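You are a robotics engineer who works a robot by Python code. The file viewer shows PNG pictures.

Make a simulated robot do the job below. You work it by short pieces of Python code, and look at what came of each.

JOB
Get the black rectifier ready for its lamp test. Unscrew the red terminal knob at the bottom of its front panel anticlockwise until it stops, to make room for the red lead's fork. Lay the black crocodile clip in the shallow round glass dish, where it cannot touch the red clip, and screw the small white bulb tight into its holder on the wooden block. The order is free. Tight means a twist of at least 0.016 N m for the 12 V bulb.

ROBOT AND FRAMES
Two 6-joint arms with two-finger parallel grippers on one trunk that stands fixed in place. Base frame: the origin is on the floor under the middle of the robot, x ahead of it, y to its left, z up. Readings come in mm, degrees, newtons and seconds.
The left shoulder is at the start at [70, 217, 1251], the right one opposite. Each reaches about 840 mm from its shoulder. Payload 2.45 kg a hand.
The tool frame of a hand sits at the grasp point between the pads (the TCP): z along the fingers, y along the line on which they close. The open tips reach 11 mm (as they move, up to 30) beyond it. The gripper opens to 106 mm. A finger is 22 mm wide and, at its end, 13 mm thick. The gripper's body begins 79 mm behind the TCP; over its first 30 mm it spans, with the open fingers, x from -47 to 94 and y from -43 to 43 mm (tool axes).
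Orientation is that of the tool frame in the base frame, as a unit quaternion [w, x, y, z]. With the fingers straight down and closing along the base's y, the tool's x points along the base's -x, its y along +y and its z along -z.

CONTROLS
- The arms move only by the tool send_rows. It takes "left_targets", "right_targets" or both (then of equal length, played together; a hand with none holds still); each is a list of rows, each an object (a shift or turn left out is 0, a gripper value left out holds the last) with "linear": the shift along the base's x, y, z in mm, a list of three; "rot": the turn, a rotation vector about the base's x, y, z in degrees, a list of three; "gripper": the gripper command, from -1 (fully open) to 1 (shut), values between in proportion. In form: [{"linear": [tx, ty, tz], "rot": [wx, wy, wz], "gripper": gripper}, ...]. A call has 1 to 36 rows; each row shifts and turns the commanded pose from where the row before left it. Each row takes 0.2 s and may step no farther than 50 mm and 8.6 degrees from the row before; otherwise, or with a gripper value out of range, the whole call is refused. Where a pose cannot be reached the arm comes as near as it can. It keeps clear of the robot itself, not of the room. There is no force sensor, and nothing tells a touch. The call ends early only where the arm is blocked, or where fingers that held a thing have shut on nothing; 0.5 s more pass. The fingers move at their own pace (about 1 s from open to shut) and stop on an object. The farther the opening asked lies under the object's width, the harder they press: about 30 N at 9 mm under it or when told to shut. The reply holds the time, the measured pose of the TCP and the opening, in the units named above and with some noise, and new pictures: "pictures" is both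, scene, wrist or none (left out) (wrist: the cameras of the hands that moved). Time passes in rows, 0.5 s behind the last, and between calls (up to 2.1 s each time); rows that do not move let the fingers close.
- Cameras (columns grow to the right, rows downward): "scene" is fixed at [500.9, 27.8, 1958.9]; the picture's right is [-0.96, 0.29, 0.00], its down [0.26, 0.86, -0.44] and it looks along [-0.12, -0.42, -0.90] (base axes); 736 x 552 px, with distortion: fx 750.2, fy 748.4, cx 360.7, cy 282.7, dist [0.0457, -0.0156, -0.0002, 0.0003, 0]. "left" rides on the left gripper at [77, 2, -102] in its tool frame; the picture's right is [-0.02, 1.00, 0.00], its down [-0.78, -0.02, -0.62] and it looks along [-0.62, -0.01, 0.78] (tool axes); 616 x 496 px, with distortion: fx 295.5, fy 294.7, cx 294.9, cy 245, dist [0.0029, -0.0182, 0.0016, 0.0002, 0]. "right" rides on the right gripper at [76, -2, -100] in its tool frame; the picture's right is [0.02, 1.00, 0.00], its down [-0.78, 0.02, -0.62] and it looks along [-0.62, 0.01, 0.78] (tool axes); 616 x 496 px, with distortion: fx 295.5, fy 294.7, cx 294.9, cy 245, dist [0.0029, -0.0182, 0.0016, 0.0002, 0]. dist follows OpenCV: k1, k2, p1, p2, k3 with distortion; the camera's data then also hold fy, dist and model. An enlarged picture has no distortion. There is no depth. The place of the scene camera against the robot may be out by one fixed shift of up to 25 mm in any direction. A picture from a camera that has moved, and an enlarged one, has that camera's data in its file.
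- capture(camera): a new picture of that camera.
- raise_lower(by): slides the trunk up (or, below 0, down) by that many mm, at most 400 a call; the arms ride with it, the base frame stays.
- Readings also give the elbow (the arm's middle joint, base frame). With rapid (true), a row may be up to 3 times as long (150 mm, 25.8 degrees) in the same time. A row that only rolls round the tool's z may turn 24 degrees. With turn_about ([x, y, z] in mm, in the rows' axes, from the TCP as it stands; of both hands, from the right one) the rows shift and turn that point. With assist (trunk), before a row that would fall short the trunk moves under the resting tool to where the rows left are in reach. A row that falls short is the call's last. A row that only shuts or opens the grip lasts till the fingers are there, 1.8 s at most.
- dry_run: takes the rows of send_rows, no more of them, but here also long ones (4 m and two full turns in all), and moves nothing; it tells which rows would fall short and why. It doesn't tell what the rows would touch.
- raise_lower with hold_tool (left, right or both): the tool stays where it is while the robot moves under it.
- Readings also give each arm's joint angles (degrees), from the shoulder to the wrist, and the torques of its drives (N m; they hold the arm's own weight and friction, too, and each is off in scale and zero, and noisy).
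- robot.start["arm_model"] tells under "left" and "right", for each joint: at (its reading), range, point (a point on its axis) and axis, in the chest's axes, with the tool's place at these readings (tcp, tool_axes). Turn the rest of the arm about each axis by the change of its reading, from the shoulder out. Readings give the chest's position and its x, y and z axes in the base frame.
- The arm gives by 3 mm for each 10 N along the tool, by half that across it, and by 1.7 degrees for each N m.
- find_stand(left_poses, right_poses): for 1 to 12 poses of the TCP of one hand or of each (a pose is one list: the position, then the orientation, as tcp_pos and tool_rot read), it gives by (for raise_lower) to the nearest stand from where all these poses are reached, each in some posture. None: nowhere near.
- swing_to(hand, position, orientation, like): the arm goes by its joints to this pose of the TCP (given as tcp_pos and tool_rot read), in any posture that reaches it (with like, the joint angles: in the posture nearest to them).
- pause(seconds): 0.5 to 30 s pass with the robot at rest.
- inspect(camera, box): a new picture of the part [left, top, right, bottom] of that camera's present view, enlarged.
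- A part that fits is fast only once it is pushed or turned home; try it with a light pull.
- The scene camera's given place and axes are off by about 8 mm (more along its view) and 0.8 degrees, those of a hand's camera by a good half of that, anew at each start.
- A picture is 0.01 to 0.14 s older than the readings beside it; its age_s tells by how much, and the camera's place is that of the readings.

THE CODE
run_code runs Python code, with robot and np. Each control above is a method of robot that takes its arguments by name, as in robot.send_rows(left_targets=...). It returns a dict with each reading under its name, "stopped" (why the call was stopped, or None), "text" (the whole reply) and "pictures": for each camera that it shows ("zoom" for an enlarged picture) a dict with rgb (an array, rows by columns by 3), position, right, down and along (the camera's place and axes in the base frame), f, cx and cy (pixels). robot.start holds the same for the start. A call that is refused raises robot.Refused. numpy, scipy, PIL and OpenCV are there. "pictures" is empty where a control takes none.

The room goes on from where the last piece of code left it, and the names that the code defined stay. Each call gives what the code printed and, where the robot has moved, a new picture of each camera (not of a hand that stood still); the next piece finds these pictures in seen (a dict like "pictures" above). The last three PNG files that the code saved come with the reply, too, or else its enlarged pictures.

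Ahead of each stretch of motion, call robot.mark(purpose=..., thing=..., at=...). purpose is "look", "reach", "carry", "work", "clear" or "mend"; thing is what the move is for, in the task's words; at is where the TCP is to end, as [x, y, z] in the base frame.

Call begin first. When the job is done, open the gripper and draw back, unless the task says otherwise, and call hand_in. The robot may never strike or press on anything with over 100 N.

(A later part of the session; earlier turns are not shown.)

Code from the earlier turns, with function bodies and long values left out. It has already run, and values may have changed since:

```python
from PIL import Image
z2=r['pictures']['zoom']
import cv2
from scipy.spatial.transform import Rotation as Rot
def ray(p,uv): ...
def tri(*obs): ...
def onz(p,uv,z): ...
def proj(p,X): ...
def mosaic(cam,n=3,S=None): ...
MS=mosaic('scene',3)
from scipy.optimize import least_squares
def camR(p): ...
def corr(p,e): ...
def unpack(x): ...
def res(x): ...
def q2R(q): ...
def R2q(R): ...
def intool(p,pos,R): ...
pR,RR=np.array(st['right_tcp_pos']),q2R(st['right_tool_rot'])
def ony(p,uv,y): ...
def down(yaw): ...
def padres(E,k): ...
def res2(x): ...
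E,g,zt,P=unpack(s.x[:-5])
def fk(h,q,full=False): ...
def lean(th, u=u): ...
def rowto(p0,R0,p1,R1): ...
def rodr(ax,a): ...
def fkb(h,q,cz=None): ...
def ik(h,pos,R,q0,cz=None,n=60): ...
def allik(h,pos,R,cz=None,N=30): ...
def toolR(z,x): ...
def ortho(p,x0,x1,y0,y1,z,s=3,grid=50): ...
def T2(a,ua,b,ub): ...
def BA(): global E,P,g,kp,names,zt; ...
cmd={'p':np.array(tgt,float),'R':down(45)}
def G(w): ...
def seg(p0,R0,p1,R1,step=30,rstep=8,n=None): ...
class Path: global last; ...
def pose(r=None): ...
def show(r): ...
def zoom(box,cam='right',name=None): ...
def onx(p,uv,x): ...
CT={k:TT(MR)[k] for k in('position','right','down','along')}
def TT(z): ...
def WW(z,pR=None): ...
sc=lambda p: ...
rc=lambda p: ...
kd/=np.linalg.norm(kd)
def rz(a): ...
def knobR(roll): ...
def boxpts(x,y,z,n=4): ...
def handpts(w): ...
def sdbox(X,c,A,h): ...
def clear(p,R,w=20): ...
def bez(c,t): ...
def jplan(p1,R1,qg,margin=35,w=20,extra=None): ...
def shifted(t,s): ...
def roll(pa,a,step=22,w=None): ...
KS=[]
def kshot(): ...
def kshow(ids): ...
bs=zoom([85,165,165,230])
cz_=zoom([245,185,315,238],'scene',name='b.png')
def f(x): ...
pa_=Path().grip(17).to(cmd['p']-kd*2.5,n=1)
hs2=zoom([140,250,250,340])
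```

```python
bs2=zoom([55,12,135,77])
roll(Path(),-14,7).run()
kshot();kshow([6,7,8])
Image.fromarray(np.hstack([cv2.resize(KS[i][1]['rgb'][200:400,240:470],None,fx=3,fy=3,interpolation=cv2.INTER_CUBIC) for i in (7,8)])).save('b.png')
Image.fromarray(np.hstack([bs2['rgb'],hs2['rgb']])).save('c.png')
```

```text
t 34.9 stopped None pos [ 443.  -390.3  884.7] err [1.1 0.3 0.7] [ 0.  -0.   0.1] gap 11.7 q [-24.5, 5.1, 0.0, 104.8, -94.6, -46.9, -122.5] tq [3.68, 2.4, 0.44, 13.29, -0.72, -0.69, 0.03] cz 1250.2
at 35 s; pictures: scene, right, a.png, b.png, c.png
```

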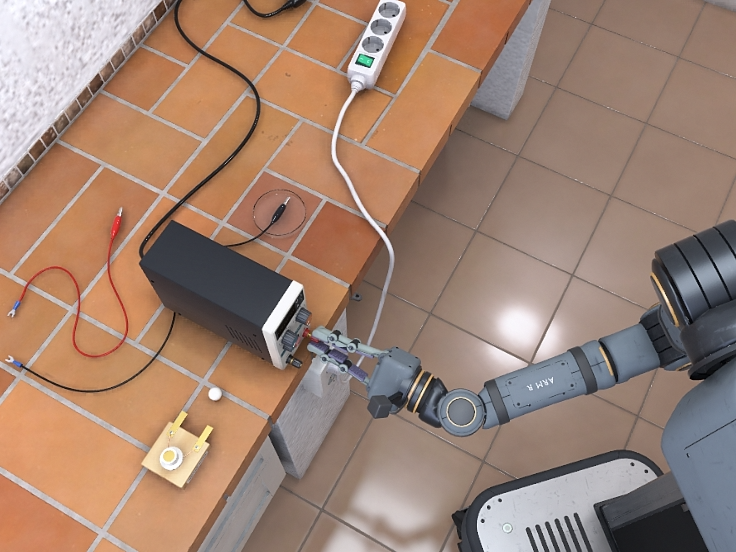

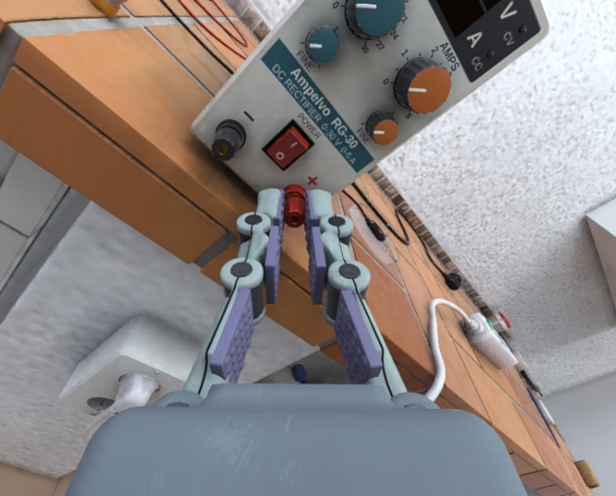

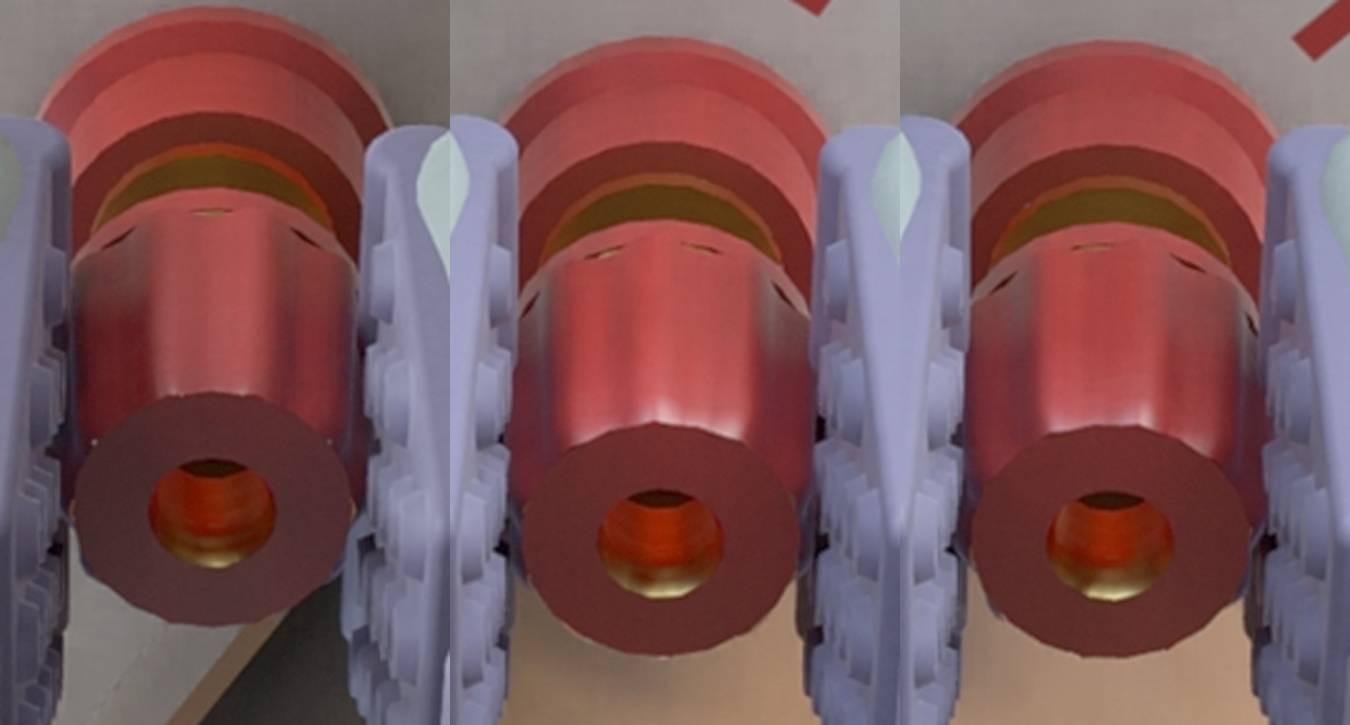

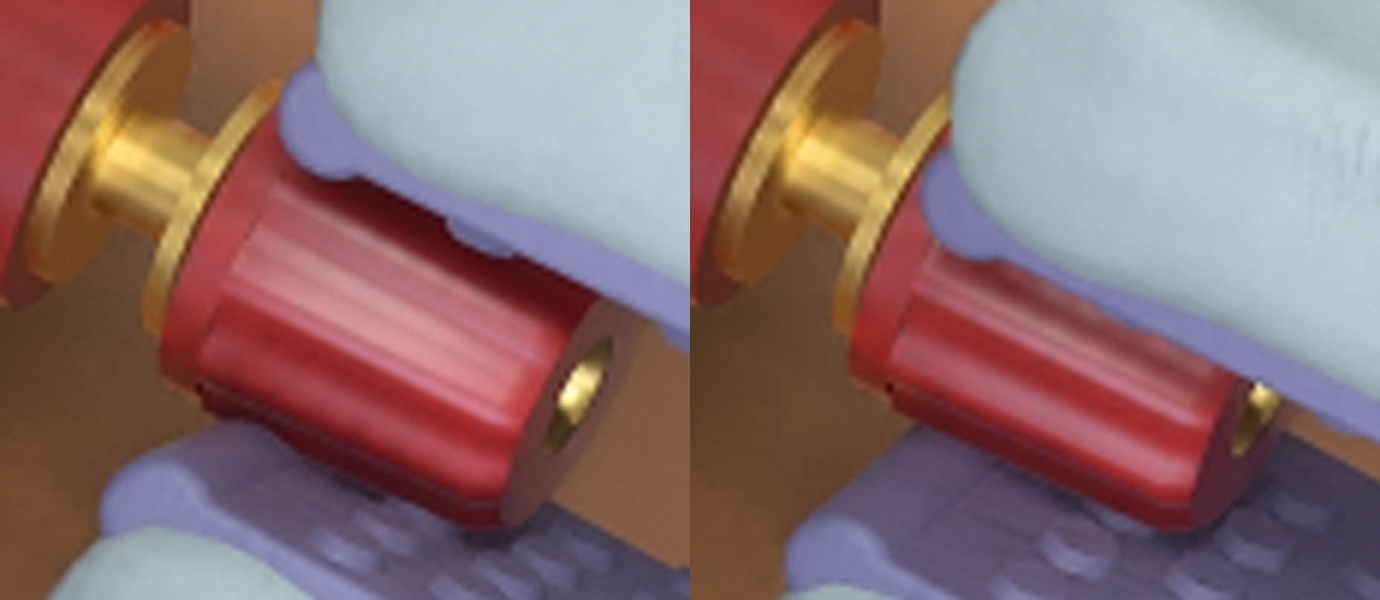

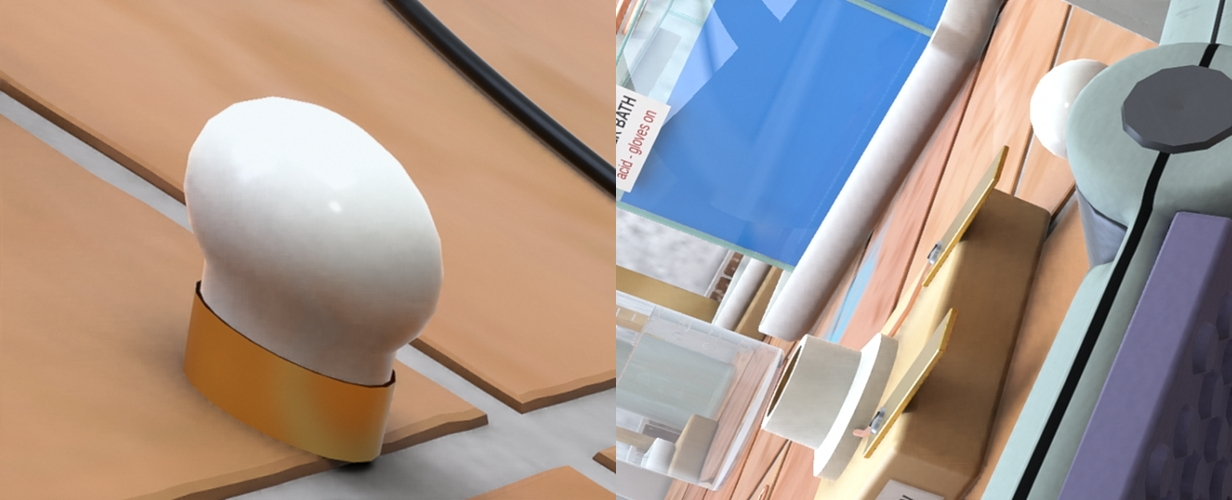

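```python
hz=zoom([135,405,225,495],'scene');hz2=zoom([150,440,195,474],'scene',name='b.png');bz=zoom([193,378,238,412],'scene',name='a.png')
Image.fromarray(hz['rgb']).save('c.png')
def onv(p,uv,X):
    o,d=ray(p,uv);n=np.r_[(X-o)[:2],0];return o+d*((X-o)@n)/(d@n)
B=np.array([622.8,-368.4,875.4])
for nm,uv in [('top',(272,133)),('capL',(287,317)),('capR',(421,261)),('botL',(311,367)),('botR',(455,320))]: print(nm,onv(rc(bs),uv,B))
Hc=P['holder']
for nm,uv in [('rimA',(806-616,335)),('rimB',(762-616,427)),('flA',(882-616,334)),('flB',(814-616,475))]: print(nm,onv(rc(hs2),uv,Hc))
print(tri((rc(hs2),(784-616,381)),(sc(z2),(272,370))))
print('bulb',tri((rc(bs),(310,222)),(sc(z2),(482,86)),(rc(bs2),(314,228))))
```

```text
top [ 622.5 -370.   885.6]
capL [ 623.8 -361.9  867.1]
capR [ 621.5 -376.4  867. ]
botL [ 623.9 -361.3  860.9]
botR [ 621.5 -376.4  859.3]
rimA [ 701.6 -303.8  895.7]
rimB [ 697.9 -284.   895.8]
flA [ 702.7 -309.3  881.2]
flB [ 696.8 -278.4  881.9]
(array([ 699.4, -292.9,  895.4]), [np.float64(0.9746089940004637), np.float64(0.9746089940003625)])
bulb (array([ 622.8, -368.8,  875.1]), [np.float64(0.3844073140097389), np.float64(0.6926185450597505), np.float64(0.7034270231535589)])
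at 35 s; pictures: b.png, a.png, c.png
```

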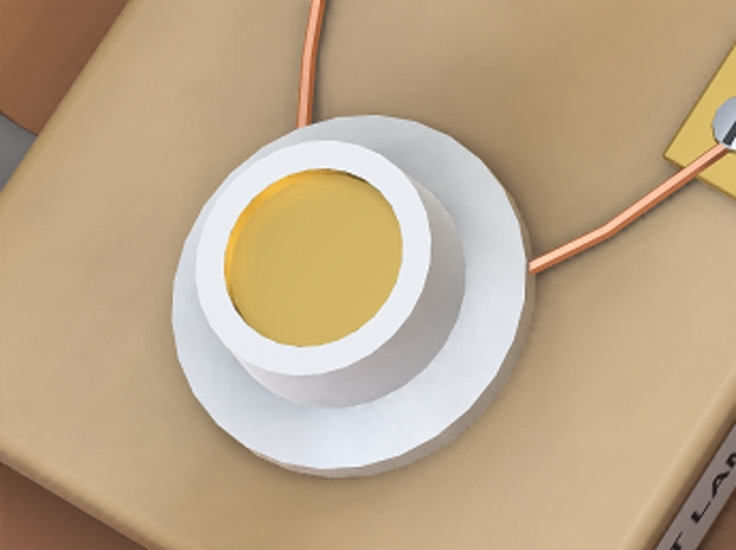

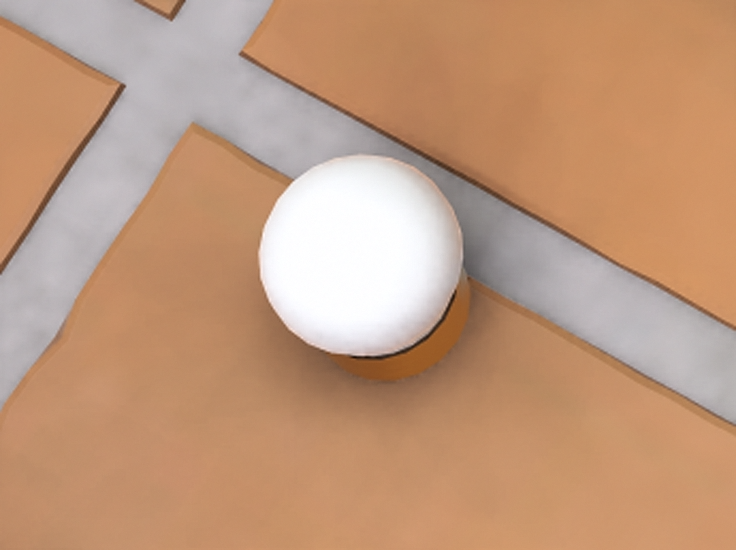

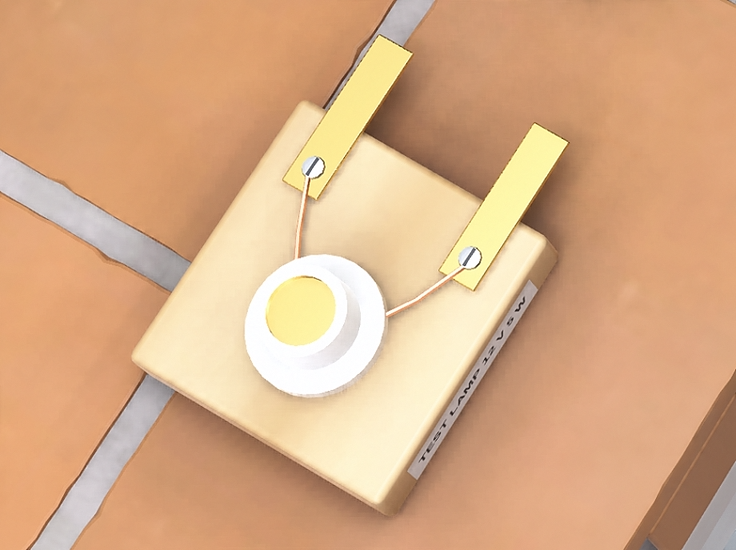

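```python
TH=24
def bR(az,th=TH):
    a,t=np.radians([az,th]);return toolR(-np.array([np.sin(t)*np.cos(a),np.sin(t)*np.sin(a),np.cos(t)]),[np.cos(a),np.sin(a),0])
bt=np.array([0,0,22.5])
B=np.array([622.8,-368.6,876.0]);Hc=np.array([699.4,-292.6,895.])
q=np.array([60,10,0,40,0,-80,0.])
print('pick',ik('right',B-bR(135)@bt,bR(135),q),clear(B-bR(135)@bt,bR(135),32))
for az in (245,240,235,225,200,173,140,120,110,105,100):
    for z in (906,922):
        p=np.r_[Hc[:2],z]-bR(az)@bt;print(az,z,*ik('right',p,bR(az),q),np.array(clear(p,bR(az))))
save=dict(cmd)
cmd['p']=save['p']-kd*38
preB=B-bR(135)@(bt+[0,0,30])
pc_=jplan(preB,bR(135),[45,10,0,70,-10,-90,30],margin=35,w=32)
cmd.update(save)
```

```text
pick (array([ 30. ,  12.3,   0. ,  79.3,  -4.7, -91.3,  39.6]), np.float64(0.0003145541375113677)) (np.float64(7.674305993846701), np.float64(25.50537939451218), np.float64(320.18120470502043))
245 906 [ 74.   15.2   0.    7.2  28.3 -78.5 -84.5] 3.6707597897248365 [ 37.7   7.7 351.1]
245 922 [ 68.1  15.6   0.   20.9  29.4 -85.5 -80.5] 0.00019879675823743226 [ 53.7  13.1 358.1]
240 906 [ 62.3  15.6   0.   28.7  30.2 -85.1 -74.3] 0.0003821264501442965 [ 37.7   7.2 346.3]
240 922 [ 62.   15.8   0.   32.   30.3 -87.8 -72.8] 5.584060700150498e-05 [ 53.7  12.5 353.4]
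235 906 [ 57.9  15.7   0.   36.5  30.4 -86.  -67.3] 0.004952850573691429 [ 37.7   7.5 343.1]
235 922 [ 58.1  15.9   0.   38.9  30.5 -88.4 -66.2] 0.0023829932879631645 [ 53.7  13.1 350.3]
225 906 [ 52.1  15.5   0.   46.9  29.3 -86.  -54.7] 9.999466539866195e-06 [ 37.7  11.3 341.6]
225 922 [ 52.6  15.7   0.   48.7  29.3 -88.2 -53.7] 4.992845921100038e-06 [ 53.7  17.7 348.8]
200 906 [ 44.   13.2   0.   61.5  20.3 -84.5 -25.5] 7.830596131894644e-06 [ 37.7   9.3 342.1]
200 922 [ 44.9  13.4   0.   63.   20.3 -86.7 -25. ] 7.815326427171088e-06 [ 53.7  14.9 349.3]
173 906 [ 41.8   8.1   0.   66.4   4.8 -84.4   3.5] 0.005645121607360123 [ 37.7  46.1 357.5]
173 922 [ 42.7   8.2   0.   67.8   4.9 -86.7   3.5] 0.006659653574501193 [ 53.7  48.3 364.4]
140 906 [ 46.5   1.5   0.   58.8 -13.9 -86.4  37.6] 1.6403831213335136e-05 [ 37.7 125.6 421.4]
140 922 [ 47.3   1.5   0.   60.3 -13.8 -88.7  37.1] 1.1811440393772032e-05 [ 53.7 130.1 426.4]
120 906 [ 54.   -0.9   0.   45.7 -21.4 -87.5  59.4] 1.644693861409434e-05 [ 37.7 142.4 444.7]
120 922 [ 54.5  -0.9   0.   47.6 -21.3 -89.8  58.5] 8.8789391123747e-06 [ 53.7 143.  447.8]
110 906 [ 60.1  -1.6   0.   34.5 -23.5 -86.8  71. ] 0.004795751071785051 [ 37.7 143.4 445.3]
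110 922 [ 60.1  -1.6   0.   37.2 -23.5 -89.3  70. ] 0.001908535173861447 [ 53.7 145.3 448.8]
105 906 [ 64.8  -1.8   0.   25.7 -24.2 -85.1  77.5] 0.0009474851215086035 [ 37.7 144.4 445.5]
105 922 [ 64.2  -1.8   0.   29.6 -24.1 -88.1  76.2] 9.619842259670289e-05 [ 53.7 146.9 449. ]
100 906 [ 65.8  -1.9   0.   24.  -24.3 -86.5  82.5] 3.424064263670017 [ 37.7 145.8 445.9]
100 922 [ 73.3  -1.9   0.   12.5 -24.5 -82.8  84.3] 0.008584453705709155 [ 53.7 148.8 449.4]
[ -29.2   -1.6    0.   107.8 -102.8  -45.5 -120. ] [ 29.9  12.    0.   84.8  -5.1 -96.7  39.3] 0.000275404527106183
[ 413.2 -358.8  876. ] [ -27.6   -5.3    0.   107.1 -100.9  -47.4 -117.5    0. ] [ 41.5  33.3 181.8]
[ 412.6 -354.1  870.3] [ -26.1   -8.2    0.   106.6  -98.9  -49.4 -114.9    0. ] [ 43.2  35.6 181.7]
[ 413.  -349.3  866.1] [ -24.4  -10.9    0.   106.1  -96.8  -51.7 -112.     0. ] [ 44.7  37.2 182.5]
[ 414.  -344.8  863.3] [ -22.7  -13.     0.   105.7  -94.8  -54.  -109.2    0. ] [ 45.6  38.1 185. ]
[ 415.9 -339.9  861.2] [ -20.7  -15.     0.   105.3  -92.5  -56.6 -105.9    0. ] [ 46.2  38.7 189.4]
[ 418.3 -335.2  860. ] [ -18.9  -16.5    0.   105.   -90.3  -59.1 -102.7    0. ] [ 46.5  39.  194.9]
[ 421.5 -330.1  859.4] [-16.7 -17.9   0.  104.8 -87.7 -62.  -99.    0. ] [ 46.5  39.  200.8]
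[ 425.1 -325.3  859.5] [-14.7 -18.9   0.  104.5 -85.3 -64.7 -95.4   0. ] [ 46.4  38.8 205.6]
[ 429.7 -320.   860.1] [-12.5 -19.7   0.  104.3 -82.6 -67.7 -91.4   0. ] [ 46.2  38.4 212.1]
[ 434.5 -315.   861.2] [-10.3 -20.2   0.  104.1 -80.  -70.5 -87.4   0. ] [ 46.   37.9 219.3]
[ 440.3 -309.6  862.9] [ -8.  -20.4   0.  103.9 -77.  -73.5 -82.9   0. ] [ 45.7  37.2 228.3]
[ 446.7 -304.3  865.3] [ -5.6 -20.5   0.  103.7 -74.  -76.6 -78.3   0. ] [ 45.5  36.3 238.3]
[ 453.8 -299.1  868.1] [ -3.2 -20.2   0.  103.4 -71.  -79.6 -73.4   0. ] [ 44.7  35.3 249.1]
[ 461.3 -294.3  871.6] [ -0.7 -19.8   0.  103.2 -67.8 -82.5 -68.4   0. ] [ 42.9  34.5 260.5]
[ 469.9 -289.5  875.9] [  1.9 -19.1   0.  102.8 -64.3 -85.6 -62.8   0. ] [ 40.4  34.3 273.1]
[ 478.3 -285.6  880.4] [  4.3 -18.2   0.  102.5 -60.9 -88.3 -57.4   0. ] [ 38.6  34.8 285. ]
[ 487.7 -282.2  885.7] [  6.8 -17.    0.  102.  -57.3 -91.1 -51.5   0. ] [ 37.4  35.8 296.8]
[ 498.  -279.7  891.9] [  9.5 -15.5   0.  101.5 -53.2 -93.8 -44.9   0. ] [ 37.4  37.5 305.2]
[ 508.4 -278.4  898.3] [ 12.1 -13.7   0.  100.8 -49.1 -96.2 -38.1   0. ] [ 38.7  39.6 311.1]
[ 518.9 -278.5  904.7] [ 14.6 -11.8   0.  100.  -45.  -98.4 -31.1   0. ] [ 40.8  42.  312.6]
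[ 529.4 -280.2  911. ] [  17.    -9.7    0.    99.1  -40.7 -100.2  -23.9    0. ] [ 38.6  44.4 314.7]
[ 540.6 -283.8  917.3] [  19.4   -7.2    0.    97.9  -36.1 -101.6  -16.     0. ] [ 38.9  45.  317.1]
[ 550.9 -288.9  922.4] [  21.5   -4.8    0.    96.6  -31.8 -102.6   -8.5    0. ] [ 35.   45.6 319.4]
[ 561.8 -296.2  926.8] [  23.6   -2.     0.    95.1  -27.1 -103.    -0.3    0. ] [ 34.7  46.1 321.8]
[ 572.4 -305.4  929.8] [  25.4    0.9    0.    93.3  -22.3 -102.9    8.1    0. ] [ 33.9  45.7 324.1]
[ 582.2 -315.8  931. ] [  26.9    3.7    0.    91.4  -17.8 -102.1   16.1    0. ] [ 36.2  44.7 325.9]
[ 591.7 -327.8  930.4] [  28.2    6.6    0.    89.3  -13.3 -100.8   24.3    0. ] [ 37.4  43.  327.6]
[ 600.2 -340.5  927.9] [ 29.2   9.4   0.   87.1  -9.  -99.   32.    0. ] [ 37.   37.7 329. ]
[ 607.7 -353.5  924. ] [ 29.9  12.    0.   84.8  -5.1 -96.7  39.3   0. ] [ 35.1  32.3 328.8]
at 35 s; pictures: none, as the robot has not moved
```

```python
t=intool(sc(MS),pR,RR)
for uv in [(1365,483),(1345,441),(1308,432),(1329,519),(1325,476),(1285,470),(1205,490)]: print(ony(t,uv,0))
for uv in [(972,520),(990,625)]: print(ony(t,uv,0))
def handpts(w):
    return np.r_[boxpts((-11,11),(-w/2-13,w/2+13),(10,30),3),boxpts((-13,13),(-w/2-22,w/2+22),(-79,8),4),boxpts((-47,35),(-43,43),(-160,-79)),boxpts((30,105),(-18,18),(-135,-85)),boxpts((-45,45),(-45,45),(-265,-160))]
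for az in (235,220,205,190): print(az,np.array(clear(np.r_[Hc[:2],906]-bR(az)@bt,bR(az))))
p0=cmd['p']-kd*24;R0=cmd['R'];R1=bR(135)
pa_=Path().grip(18).to(p0,n=2)
rv=Rot.from_matrix(R1@R0.T).as_rotvec();print(np.degrees(np.linalg.norm(rv)));n=19
for i in range(1,n+1):
    t=i/n
    pa_.add(bez([p0,p0-kd*45+[20,20,45],preB-kd*130+[0,0,40],preB-kd*20+[0,0,40],preB],t),Rot.from_rotvec(rv*min(1,i/17.5)).as_matrix()@R0,34)
for (p,R),q in zip(pa_.poses,pa_.joints()): print(p,q,np.array(clear(p,R,34)))
pa_.dry()
```

```text
[ 102.5    0.  -102. ]
[  88.5    0.  -135.8]
[  72.2    0.  -148.1]
[ 91.4   0.  -81.5]
[  84.3    0.  -114.6]
[  66.8    0.  -126.1]
[  35.9    0.  -126.2]
[ -52.3    0.  -145.4]
[-45.1   0.  -66.2]
235 [ 37.7  23.7 358.8]
220 [ 37.7  23.5 351.2]
205 [ 37.7  28.  351.1]
190 [ 37.7  43.3 357.2]
141.6561962511626
[ 441.9 -390.6  884. ] [ -24.2    4.8    0.   104.5  -94.9  -46.8 -122.5    0. ] [ -0.5  -8.  169.9]
[ 433.3 -382.1  884. ] [ -25.8    2.8    0.   105.6  -97.2  -46.5 -121.9    0. ] [ 11.5   4.  176.1]
[ 424.8 -373.6  884. ] [ -27.3    0.8    0.   106.7  -99.7  -46.1 -121.2    0. ] [ 23.5  16.  182.4]
[ 424.1 -362.7  893.3] [ -30.3    1.2    0.   111.7  -95.7  -41.4 -131.9    0. ] [ 33.9  21.7 191.9]
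[ 426.8 -351.9  902.2] [ -32.3    1.7    0.   116.2  -88.9  -37.3 -144.9    0. ] [ 42.7  25.2 203.6]
[ 432.3 -341.8  910.6] [ -33.2    2.5    0.   120.2  -78.9  -34.5 -160.9    0. ] [ 49.5  26.5 217.2]
[ 440.3 -332.6  918.4] [ -33.     3.8    0.   123.7  -66.   -33.7 -179.1    0. ] [ 54.4  25.8 228.4]
[ 450.2 -324.7  925.5] [ -31.7    5.7    0.   126.5  -52.   -35.5 -197.7    0. ] [ 57.3  23.1 235.4]
[ 461.8 -318.2  931.9] [ -29.2    8.1    0.   128.6  -39.2  -39.8 -214.2    0. ] [ 58.6  18.7 240. ]
[ 474.6 -313.4  937.5] [ -25.6   10.8    0.   129.7  -28.5  -45.9 -227.9    0. ] [ 58.6  20.2 245.7]
[ 488.2 -310.3  942.3] [ -21.1   13.6    0.   129.8  -19.7  -52.9 -239.2    0. ] [ 57.8  29.4 252.7]
[ 502.3 -309.   946.2] [ -15.8   15.9    0.   128.8  -12.3  -60.  -249.     0. ] [ 56.8  30.9 261.2]
[ 516.6 -309.4  949.1] [ -10.    17.5    0.   126.7   -6.3  -67.  -258.1    0. ] [ 56.2  31.7 271.2]
[ 530.8 -311.4  950.9] [  -4.    18.2    0.   123.6   -1.7  -73.6 -266.9    0. ] [ 53.9  26.  282.7]
[ 544.5 -314.9  951.7] [   2.    18.1    0.   119.6    1.3  -79.6 -275.6    0. ] [ 52.   23.2 295.3]
[ 557.5 -319.6  951.4] [   7.8   17.4    0.   114.9    2.8  -85.  -284.3    0. ] [ 51.8   8.6 308.9]
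[ 569.6 -325.3  949.9] [  13.3   16.3    0.   109.5    2.9  -89.6 -292.8    0. ] [ 51.8  -5.4 321.9]
[ 580.4 -331.6  947.2] [  18.5   15.1    0.   103.6    1.7  -93.5 -301.1    0. ] [ 51.2   5.2 326.7]
[ 589.9 -338.1  943.3] [  23.2   13.7    0.    97.5   -0.6  -96.4 -309.3    0. ] [ 49.8  16.7 327.8]
[ 597.7 -344.2  938.2] [  27.5   12.2    0.    91.1   -3.7  -98.6 -317.1    0. ] [ 47.6  28.  328.2]
[ 603.7 -349.6  931.7] [  29.7   11.7    0.    86.7   -5.3  -98.4 -320.8    0. ] [ 42.8  33.5 328.4]
[ 607.7 -353.5  924. ] [  29.9   12.     0.    84.8   -5.1  -96.7 -320.7    0. ] [ 35.1  33.6 327.9]
right hand would fall short: row 7, 8, 9, 10, 11, 12, 13, 14, 15, 16, 17, 18, 19, 20, 21 (row 7: joint 6 at its end (1 is at the shoulder); short by 5.0 mm and 2.0 degrees; another posture of the arm reaches the last pose; with assist the robot looks for a place from which the rows are in reach)
at 35 s; pictures: scene
```

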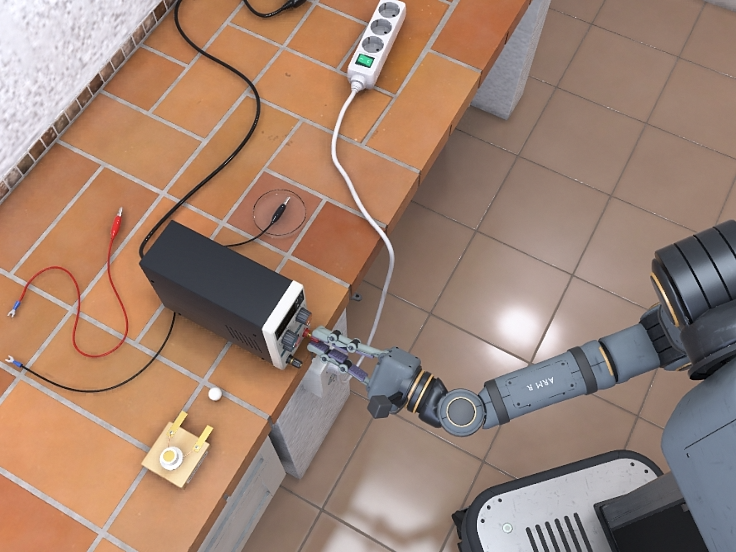

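```python
save=dict(cmd);cmd['p']=p0
pa_=Path();n=29
r0=np.degrees(Rot.from_matrix(knobR(0).T@R0).as_rotvec()[2]);print(r0)
sw=Rot.from_matrix(R1@knobR(180).T).as_rotvec()
for i in range(1,n+1):
    t=i/n
    pa_.add(bez([p0,p0-kd*50+[25,25,15],preB-kd*170+[-10,-10,10],preB-kd*50+[18,18,45],preB],t),Rot.from_rotvec(sw*t).as_matrix()@knobR(r0+(180-r0)*t),34)
J=pa_.joints();cl=np.array([clear(p,R,34) for p,R in pa_.poses])
for (p,R),q,c in zip(pa_.poses,J,cl): print(p,q,c)
print(max(np.linalg.norm(r['rot']) for r in pa_.rows))
cmd.update(save)
pr_=Path().grip(18).to(p0,n=2)
print(robot.dry_run(right_targets=pr_.rows+pa_.rows)['text'])
```

```text
-46.00000000000012
[ 423.9 -365.3  886.3] [ -28.    -1.3    0.   109.1  -96.9  -44.7 -117.8    0. ] [ 31.1  21.5 184.8]
[ 424.  -356.9  888.7] [ -28.4   -3.5    0.   111.3  -94.   -43.4 -114.8    0. ] [ 38.2  26.5 188.7]
[ 425.1 -348.7  891.4] [ -28.6   -6.     0.   113.4  -91.   -42.3 -112.2    0. ] [ 44.7  31.  194.1]
[ 427.1 -340.6  894.4] [ -28.5   -8.5    0.   115.2  -87.7  -41.3 -109.9    0. ] [ 50.5  35.1 200.9]
[ 430.1 -332.9  897.5] [ -28.   -11.1    0.   116.8  -84.2  -40.8 -107.8    0. ] [ 55.7  38.6 209. ]
[ 434.  -325.7  900.8] [ -27.3  -13.6    0.   118.2  -80.6  -40.6 -106.     0. ] [ 60.1  41.6 218.2]
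[ 438.6 -318.9  904.2] [ -26.3  -16.     0.   119.3  -76.8  -40.8 -104.1    0. ] [ 62.5  42.9 228.4]
[ 444.1 -312.7  907.7] [ -25.   -18.1    0.   120.2  -73.2  -41.7 -102.2    0. ] [ 64.6  43.5 236.7]
[ 450.3 -307.1  911.2] [-23.4 -19.9   0.  120.9 -69.6 -43.2 -99.8   0. ] [ 66.1  43.2 244.3]
[ 457.2 -302.3  914.8] [-21.4 -21.2   0.  121.3 -66.3 -45.3 -96.9   0. ] [ 67.   42.1 252.7]
[ 464.6 -298.2  918.4] [-19.1 -21.9   0.  121.4 -63.2 -48.  -93.4   0. ] [ 67.2  41.  261.7]
[ 472.7 -294.9  921.9] [-16.5 -22.1   0.  121.3 -60.4 -51.4 -89.1   0. ] [ 66.5  40.4 271.3]
[ 481.2 -292.4  925.4] [-13.7 -21.7   0.  120.9 -57.6 -55.2 -84.1   0. ] [ 65.4  40.4 281.3]
[ 490.  -290.7  928.7] [-10.6 -20.6   0.  120.3 -55.  -59.4 -78.4   0. ] [ 63.6  41.3 281.9]
[ 499.3 -289.9  931.8] [ -7.4 -19.1   0.  119.3 -52.2 -63.8 -72.2   0. ] [ 61.4  43.1 280.7]
[ 508.7 -290.   934.6] [ -4.1 -17.1   0.  118.1 -49.4 -68.3 -65.3   0. ] [ 58.7  45.7 281. ]
[ 518.3 -290.9  937.2] [ -0.8 -14.9   0.  116.7 -46.4 -72.7 -58.1   0. ] [ 55.8  47.8 282.8]
[ 528.  -292.6  939.4] [  2.5 -12.4   0.  115.  -43.2 -76.9 -50.4   0. ] [ 52.8  47.6 286.3]
[ 537.6 -295.2  941.2] [  5.8  -9.8   0.  113.  -39.8 -80.8 -42.5   0. ] [ 49.7  47.6 291. ]
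[ 547.1 -298.5  942.6] [  8.9  -7.1   0.  110.9 -36.2 -84.3 -34.3   0. ] [ 47.   47.3 292.9]
[ 556.3 -302.6  943.5] [ 11.9  -4.5   0.  108.5 -32.6 -87.3 -26.    0. ] [ 45.1  46.8 295.6]
[ 565.2 -307.3  943.7] [ 14.8  -2.    0.  106.  -28.9 -89.9 -17.6   0. ] [ 44.2  41.8 299.9]
[ 573.6 -312.7  943.4] [ 17.5   0.4   0.  103.2 -25.2 -92.   -9.2   0. ] [ 44.7  37.2 305.5]
[ 581.5 -318.6  942.3] [ 20.1   2.7   0.  100.4 -21.5 -93.6  -0.9   0. ] [ 45.   33.8 312.3]
[ 588.6 -325.   940.5] [ 22.4   4.8   0.   97.4 -18.  -94.9   7.4   0. ] [ 44.7  31.7 320. ]
[ 595.  -331.8  937.8] [ 24.6   6.8   0.   94.3 -14.5 -95.7  15.6   0. ] [ 43.8  30.9 328.5]
[ 600.3 -338.9  934.2] [ 26.6   8.7   0.   91.1 -11.2 -96.3  23.6   0. ] [ 41.9  31.3 333.4]
[ 604.6 -346.2  929.6] [ 28.4  10.4   0.   88.   -8.  -96.6  31.5   0. ] [ 39.1  32.4 330.8]
[ 607.7 -353.5  924. ] [ 29.9  12.    0.   84.8  -5.1 -96.7  39.3   0. ] [ 35.1  33.6 327.9]
8.121220463072492
right hand would fall short: row 8, 9, 10, 11, 12, 13, 14, 15, 16, 17, 18, 19, 20, 21, 22, 23, 24, 25, 26, 27, 28, 29, 30, 31, 32 (row 8: the arm would meet the robot's body; short by 6.0 mm and 5.0 degrees; another posture of the arm reaches the last pose; with assist the robot looks for a place from which the rows are in reach)
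at 35 s; pictures: scene
```

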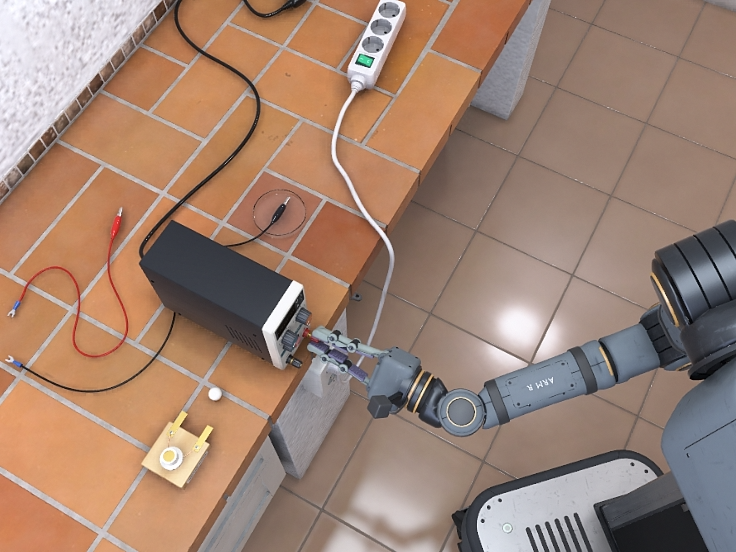

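```python
def mk(bump):
    cmd['p']=p0;pa=Path();n=30
    for i in range(1,n+1):
        t=i/n
        pa.add(bez([p0,p0-kd*50+[25,25,15],preB-kd*170+[-5,-5,10],preB-kd*55+[25,25,45],preB],t),rz(bump*6.75*t*(1-t)**2)@Rot.from_rotvec(sw*t).as_matrix()@knobR(r0+(180-r0)*t**1.08),34)
    cmd.update(save);return pa
pa_=mk(17)
J=pa_.joints();cl=np.array([clear(p,R,34) for p,R in pa_.poses])
for (p,R),q,c,r in zip(pa_.poses,J,cl,pa_.rows): print(p,q,c,round(np.linalg.norm(r['rot']),1))
print(robot.dry_run(right_targets=pr_.rows+pa_.rows)['text'])
```

```text
[ 424.  -365.5  886.2] [ -29.7    1.4    0.   110.1  -96.2  -42.2 -118.3    0. ] [ 31.9  20.2 184.6] 7.1
[ 424.1 -357.3  888.6] [ -31.6    1.9    0.   113.2  -91.8  -38.9 -115.9    0. ] [ 40.1  24.1 188.2] 7.3
[ 425.2 -349.2  891.2] [ -32.8    2.1    0.   115.9  -86.6  -36.2 -114.4    0. ] [ 46.4  27.4 193.8] 7.3
[ 427.2 -341.2  894. ] [ -33.6    2.     0.   118.3  -80.5  -34.2 -113.8    0. ] [ 50.9  30.1 201.2] 7.2
[ 430.2 -333.5  897. ] [ -33.9    1.7    0.   120.5  -73.6  -33.  -114.2    0. ] [ 52.5  32.5 209.6] 7.3
[ 434.  -326.   900.1] [ -33.6    1.     0.   122.3  -66.3  -32.7 -115.1    0. ] [ 54.4  34.4 217.9] 7.3
[ 438.6 -319.   903.4] [ -32.9   -0.     0.   124.   -59.1  -33.2 -116.2    0. ] [ 56.3  36.  227. ] 7.4
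[ 443.9 -312.5  906.7] [ -31.8   -1.3    0.   125.3  -52.5  -34.5 -116.9    0. ] [ 58.3  37.3 236.7] 7.4
[ 449.9 -306.6  910.2] [ -30.2   -2.8    0.   126.3  -46.8  -36.6 -116.8    0. ] [ 60.1  38.4 246.8] 7.6
[ 456.6 -301.3  913.6] [ -28.2   -4.5    0.   127.   -42.4  -39.4 -115.6    0. ] [ 61.7  39.1 254.4] 7.7
[ 463.9 -296.7  917.1] [ -25.8   -6.2    0.   127.3  -39.1  -42.7 -113.2    0. ] [ 62.4  39.5 262.1] 7.8
[ 471.6 -292.7  920.5] [ -23.1   -7.7    0.   127.3  -36.9  -46.4 -109.6    0. ] [ 62.5  39.6 270.2] 8.0
[ 479.9 -289.6  923.9] [ -20.1   -8.9    0.   127.   -35.6  -50.4 -104.8    0. ] [ 61.9  40.4 278.7] 8.2
[ 488.5 -287.2  927.1] [-16.8  -9.8   0.  126.2 -34.8 -54.6 -99.1   0. ] [ 60.8  42.5 279.7] 8.3
[ 497.4 -285.7  930.2] [-13.4 -10.2   0.  125.1 -34.4 -59.  -92.5   0. ] [ 59.6  45.9 276.6] 8.5
[ 506.5 -285.   933.1] [ -9.8 -10.1   0.  123.7 -34.  -63.4 -85.1   0. ] [ 58.1  50.2 274.6] 8.6
[ 515.8 -285.1  935.8] [ -6.1  -9.6   0.  122.  -33.6 -67.7 -77.2   0. ] [ 56.3  55.2 274. ] 8.7
[ 525.1 -286.1  938.1] [ -2.5  -8.6   0.  120.  -32.9 -72.  -68.8   0. ] [ 54.2  60.8 275.2] 8.9
[ 534.4 -287.9  940.1] [  1.2  -7.4   0.  117.7 -31.9 -76.1 -60.    0. ] [ 51.9  61.2 278.2] 9.0
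[ 543.6 -290.6  941.7] [  4.7  -5.9   0.  115.2 -30.6 -79.9 -51.    0. ] [ 49.5  54.4 283.2] 9.0
[ 552.6 -294.   942.9] [  8.2  -4.3   0.  112.5 -29.  -83.3 -41.7   0. ] [ 47.2  48.5 289.7] 9.1
[ 561.3 -298.2  943.6] [ 11.4  -2.5   0.  109.6 -27.1 -86.4 -32.4   0. ] [ 45.3  43.5 292.7] 9.1
[ 569.6 -303.1  943.7] [ 14.5  -0.7   0.  106.6 -24.9 -89.  -23.    0. ] [ 44.2  39.4 297. ] 9.2
[ 577.4 -308.7  943.2] [ 17.4   1.1   0.  103.5 -22.4 -91.3 -13.7   0. ] [ 44.4  36.3 303. ] 9.2
[ 584.6 -315.   942.1] [ 20.1   3.    0.  100.4 -19.8 -93.1  -4.4   0. ] [ 44.5  34.2 310.4] 9.1
[ 591.1 -321.8  940.2] [ 22.6   4.8   0.   97.2 -17.  -94.5   4.8   0. ] [ 44.2  32.9 318.9] 9.1
[ 596.8 -329.2  937.5] [ 24.8   6.7   0.   94.1 -14.1 -95.5  13.8   0. ] [ 43.3  32.5 328.1] 9.0
[ 601.5 -337.   933.9] [ 26.8   8.5   0.   90.9 -11.1 -96.2  22.6   0. ] [ 41.5  32.7 335.5] 8.8
[ 605.2 -345.1  929.4] [ 28.5  10.2   0.   87.8  -8.1 -96.6  31.1   0. ] [ 38.8  33.3 331.8] 8.7
[ 607.7 -353.5  924. ] [ 29.9  12.    0.   84.8  -5.1 -96.7  39.3   0. ] [ 35.1  33.6 327.9] 8.5
every row is in reach
at 35 s; pictures: scene
```

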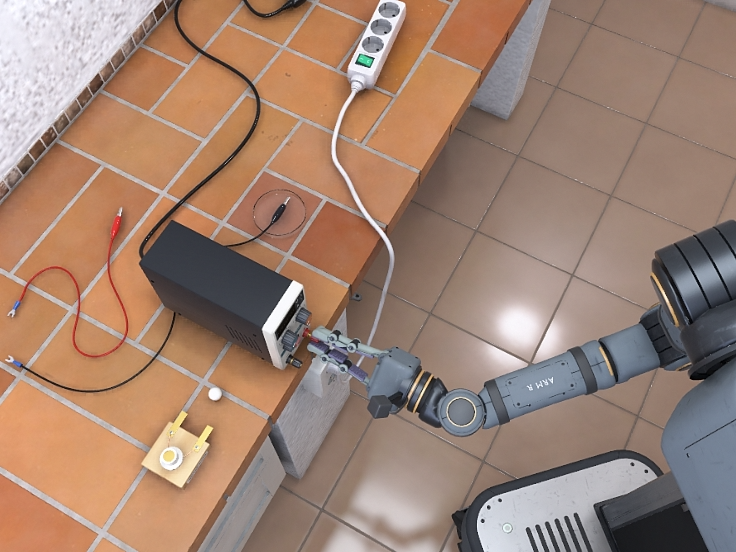

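```python
def resample(fn,w=None,step=35,rstep=8.4):
    F=[fn(t) for t in np.linspace(0,1,201)]
    L=np.r_[0,np.cumsum([max(np.linalg.norm(a[0]-b[0])/step,np.degrees(Rot.from_matrix(a[1].T@b[1]).magnitude())/rstep) for a,b in zip(F[:-1],F[1:])])]
    n=int(np.ceil(L[-1]));pa=Path()
    for i in range(1,n+1): pa.add(*fn(np.interp(L[-1]*i/n,L,np.linspace(0,1,201))),w)
    return pa
robot.mark(purpose='clear',thing='red terminal knob',at=[float(v) for v in p0])
Path().grip(18).to(p0,n=2).run()
pa_=resample(lambda t:(bez([p0,p0-kd*50+[25,25,15],preB-kd*170+[-5,-5,10],preB-kd*55+[25,25,45],preB],t),rz(17*6.75*t*(1-t)**2)@Rot.from_rotvec(sw*t).as_matrix()@knobR(r0+(180-r0)*t**1.08)),34)
t=robot.dry_run(right_targets=pa_.rows)['text'];print(len(pa_.rows),t)
if t.startswith('every'):
    robot.mark(purpose='reach',thing='small white bulb',at=[float(v) for v in B-bR(135)@bt])
    pa_.run()
    b1=zoom([230,135,360,240],name='a.png');b2=zoom([165,350,265,425],'scene',name='b.png');kk=zoom([290,317,340,355],'scene',name='c.png')
```

```text
t 36.4 stopped None pos [ 424.9 -372.7  883.4] err [ 0.1  0.9 -0.6] [-0.1  0.3  0.1] gap 18.2 q [-27.7, 1.2, 0.0, 107.0, -99.3, -46.1, -121.2] tq [2.78, 1.09, 0.39, 12.56, -0.76, -0.39, 0.1] cz 1250.2
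30 right hand would fall short: row 14 (row 14: the arm would meet the robot's body; short by 3.0 mm and 3.0 degrees; another posture of the arm reaches the last pose; with assist the robot looks for a place from which the rows are in reach)
at 36 s; pictures: scene, right
```

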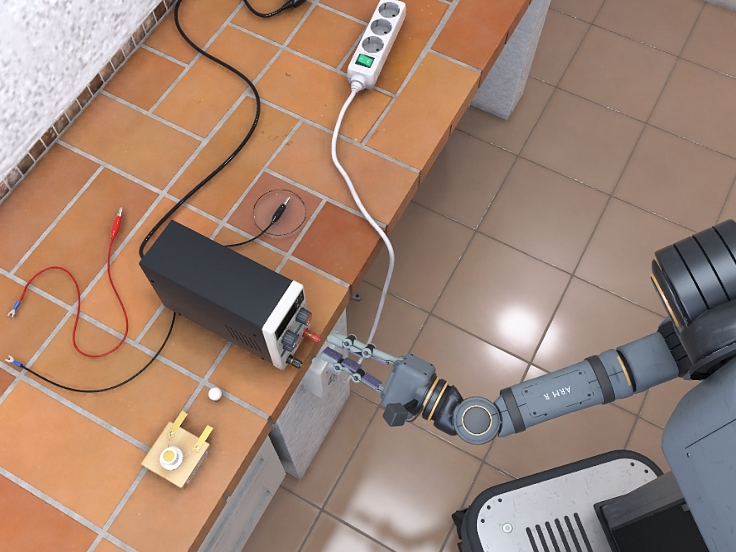

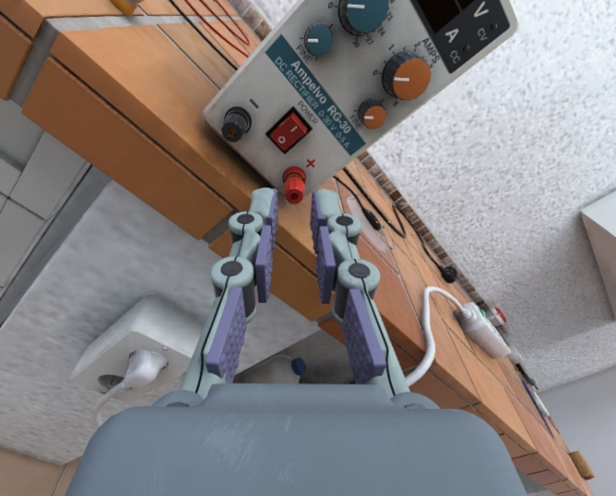

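```python
pa_=resample(lambda t:(bez([p0,p0-kd*50+[25,25,15],preB-kd*165+[-5,-5,10],preB-kd*55+[25,25,45],preB],t),rz(17*6.75*t*(1-t)**2+9*np.sin(np.pi*t)**2)@Rot.from_rotvec(sw*t).as_matrix()@knobR(r0+(180-r0)*t**1.08)),34)
t=robot.dry_run(right_targets=pa_.rows)['text'];print(len(pa_.rows),t)
J=pa_.joints();cl=np.array([clear(p,R,34) for p,R in pa_.poses]);print(J.min(0),J.max(0),cl[:,:2].T)
if t.startswith('every') and cl.min()>18:
    robot.mark(purpose='reach',thing='small white bulb',at=[float(v) for v in B-bR(135)@bt])
    pa_.run()
    b1=zoom([230,135,360,240],name='a.png');b2=zoom([165,350,265,425],'scene',name='b.png');kk=zoom([290,317,340,355],'scene',name='c.png')
```

```text
31 every row is in reach
[ -34.7   -1.1    0.    84.8  -95.5  -96.7 -117.9    0. ] [ 29.9  12.    0.  128.9  -5.1 -31.7  39.3   0. ] [[33.2 42.2 48.  50.7 52.1 53.8 55.5 57.3 58.8 59.2 59.1 58.1 57.  55.9 54.7 53.4 52.  50.5 48.9 47.4 45.9 44.8 44.2 44.3 44.5 44.4 44.  42.9 41.2 38.7 35.1]
 [20.7 24.7 27.8 30.3 32.1 33.5 34.4 35.  35.2 35.2 35.6 37.6 41.  45.1 49.  46.5 46.  46.9 49.1 44.3 40.2 37.  34.6 32.8 31.8 31.3 31.3 31.7 32.4 33.2 33.6]]
t 43.1 stopped None pos [ 609.5 -353.4  923.3] err [ 1.8  0.1 -0.7] [-0.   0.4  0. ] gap 34.1 q [29.8, 12.3, 0.0, 85.2, -4.7, -97.2, 39.0] tq [20.13, 4.27, 0.43, 11.14, -0.18, 0.29, 0.08] cz 1249.6
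at 43 s; pictures: scene, right, a.png, b.png, c.png
```

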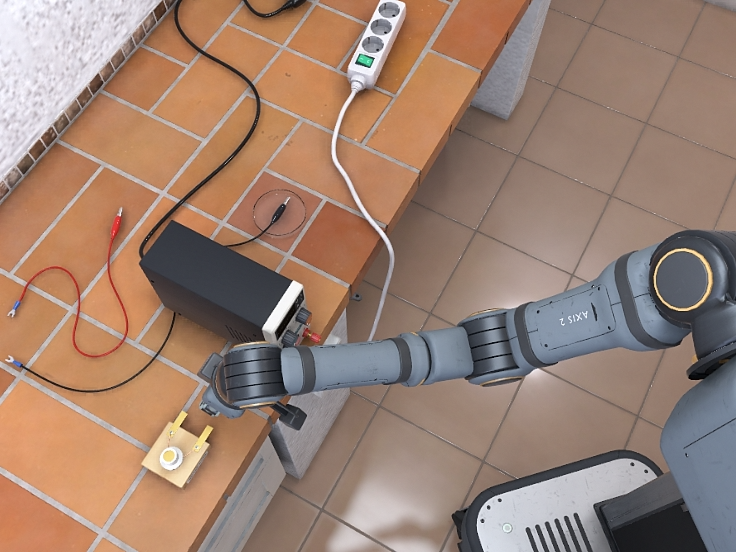

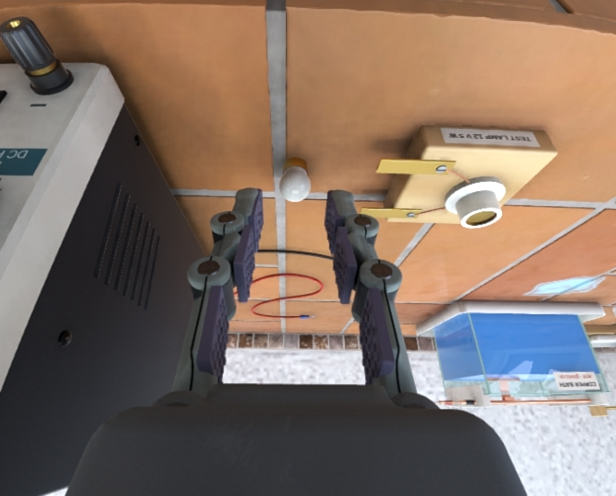

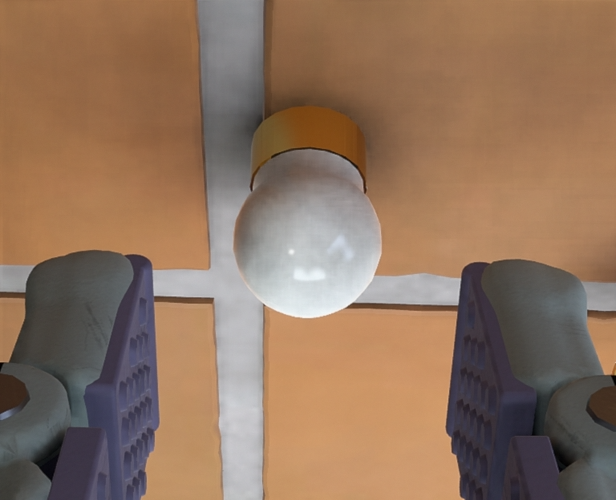

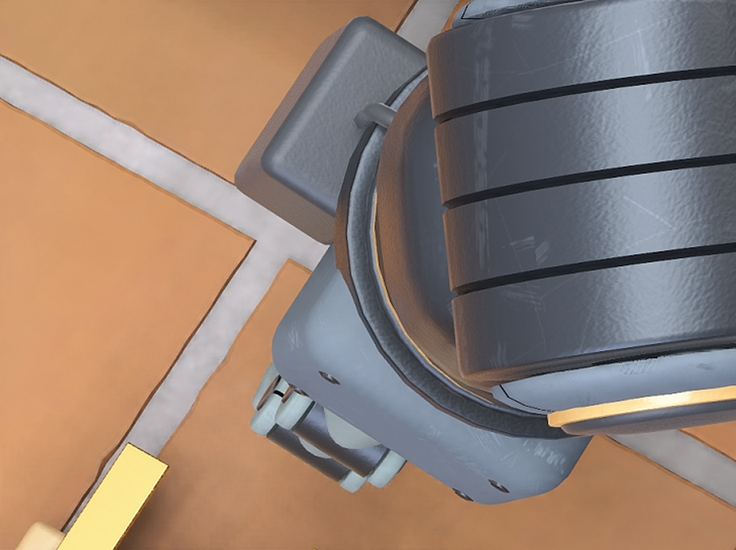

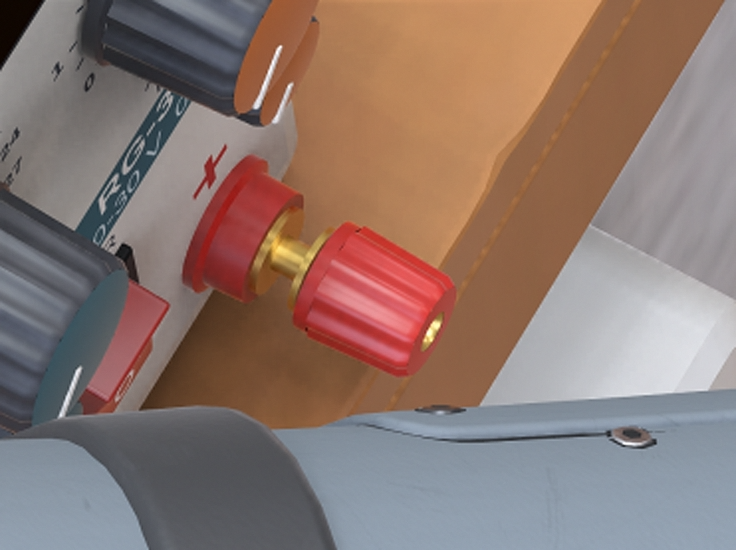

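```python
def edgecircle(z,c,r,angs,win=8):
    im=cv2.GaussianBlur(z['rgb'].astype(np.float32),(0,0),0.8);pts=[]
    for a in np.radians(angs):
        rr=np.arange(r-win,r+win,0.2);U=(c[0]+rr*np.cos(a)).astype(np.float32)[None];V=(c[1]+rr*np.sin(a)).astype(np.float32)[None]
        pr=cv2.remap(im,U,V,cv2.INTER_CUBIC)[0];gr=np.linalg.norm(pr[4:]-pr[:-4],axis=1);i=np.argmax(gr)+2;pts.append((U[0,i],V[0,i]))
    return pts
def cone(p,pts):
    D=np.array([ray(p,uv)[1] for uv in pts])
    s=least_squares(lambda n:(D@n-1)*1e5,np.linalg.lstsq(D,np.ones(len(D)),rcond=None)[0],loss='soft_l1');n=s.x
    return n/np.linalg.norm(n),np.arccos(1/np.linalg.norm(n))
d,a=cone(sc(bz),edgecircle(bz,(361,255),101,range(100,370,6)));RB=np.sin(a)*np.linalg.norm(B-sc(bz)['position']);print('R',RB)
d,a=cone(TT(b1),edgecircle(b1,(307.5,244),73.5,range(-25,205,5)));Xb=CT['position']+d*RB/np.sin(a);print(Xb, onz(TT(b1),(307.5,244),52.5))
p,R=cmd['p'],cmd['R'];print(p+R@Xb,'cam implied',rc(b1)['position']-R@CT['position']-p)
print(tri((rc(b1),(307.5,244)),(sc(bz),(361,255))))
h1=zoom([425,160,525,240],name='a.png');h1b=zoom([350,100,570,277],name='b.png')
print(proj(rc(h1),Hc))
for uv in [(224,258),(402,258),(196,258),(431,258),(313,169),(313,347)]: print(onz(sc(hz2),uv,895))
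```

```text
R 9.388317722166798
[ 0.9  0.3 54. ] [ 1.4  0.3 52.5]
[ 622.9 -368.2  874.3] cam implied [-0.2 -0.8  0.1]
(array([ 623.1, -369.2,  873.2]), [np.float64(0.7006404992057008), np.float64(0.7006404992057758)])
[356.6 376.7]
[ 706.9 -294.2  895. ]
[ 691.7 -289.7  895. ]
[ 709.3 -294.9  895. ]
[ 689.2 -289.   895. ]
[ 697.9 -299.8  895. ]
[ 700.7 -284.1  895. ]
at 43 s; pictures: a.png, b.png
```

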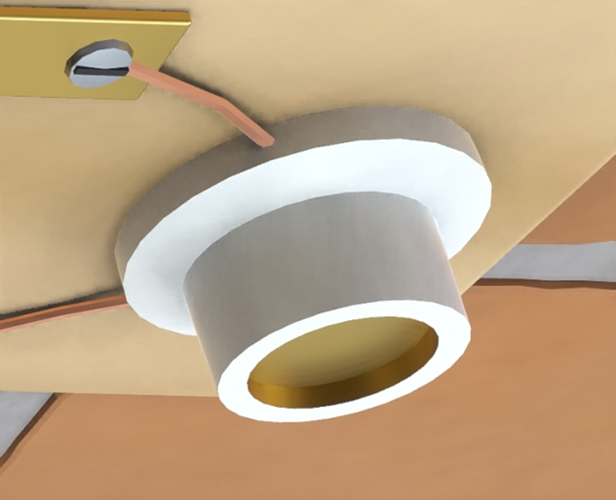

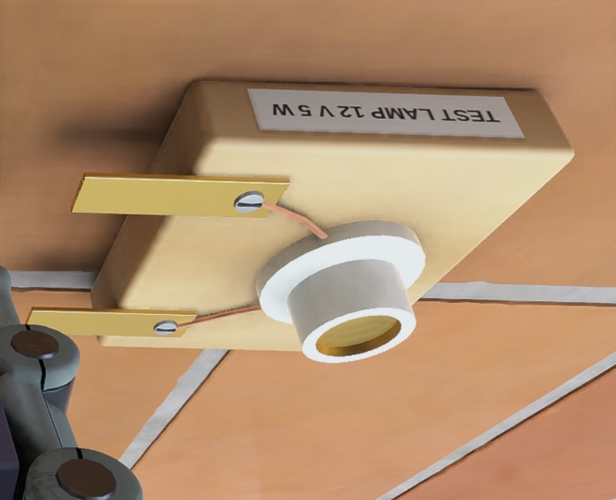

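```python
print(tri((rc(h1),(343,361)),(sc(hz2),(313,258))), tri((WW(h1,(p,R)),(343,361)),(sc(hz2),(313,258))))
pose_h1=(p.copy(),R.copy())
Path().to(p+R@[0.9,0.3,14],n=1,w=28).to(p+R@[0.9,0.3,31.5],n=2).wait(1).grip(15.5).run()
b3=zoom([245,160,345,240],name='a.png');h2=zoom([470,165,570,245],name='b.png');pose_h2=(cmd['p'].copy(),cmd['R'].copy())
```

```text
(array([ 699.8, -292.9,  892.6]), [np.float64(0.3427935606148983), np.float64(0.3427935606148419)]) (array([ 699.4, -292.2,  894.3]), [np.float64(0.0930316740396317), np.float64(0.09303167403968118)])
t 44.9 stopped None pos [ 617.8 -361.5  894.4] err [ 1.4  0.3 -0.4] [-0.3  0.   0.2] gap 18.8 q [29.4, 12.5, 0.0, 80.1, -4.6, -91.3, 39.6] tq [20.37, 3.68, 0.38, 11.96, -0.32, 0.23, 0.04] cz 1249.6
at 45 s; pictures: scene, right, a.png, b.png
```

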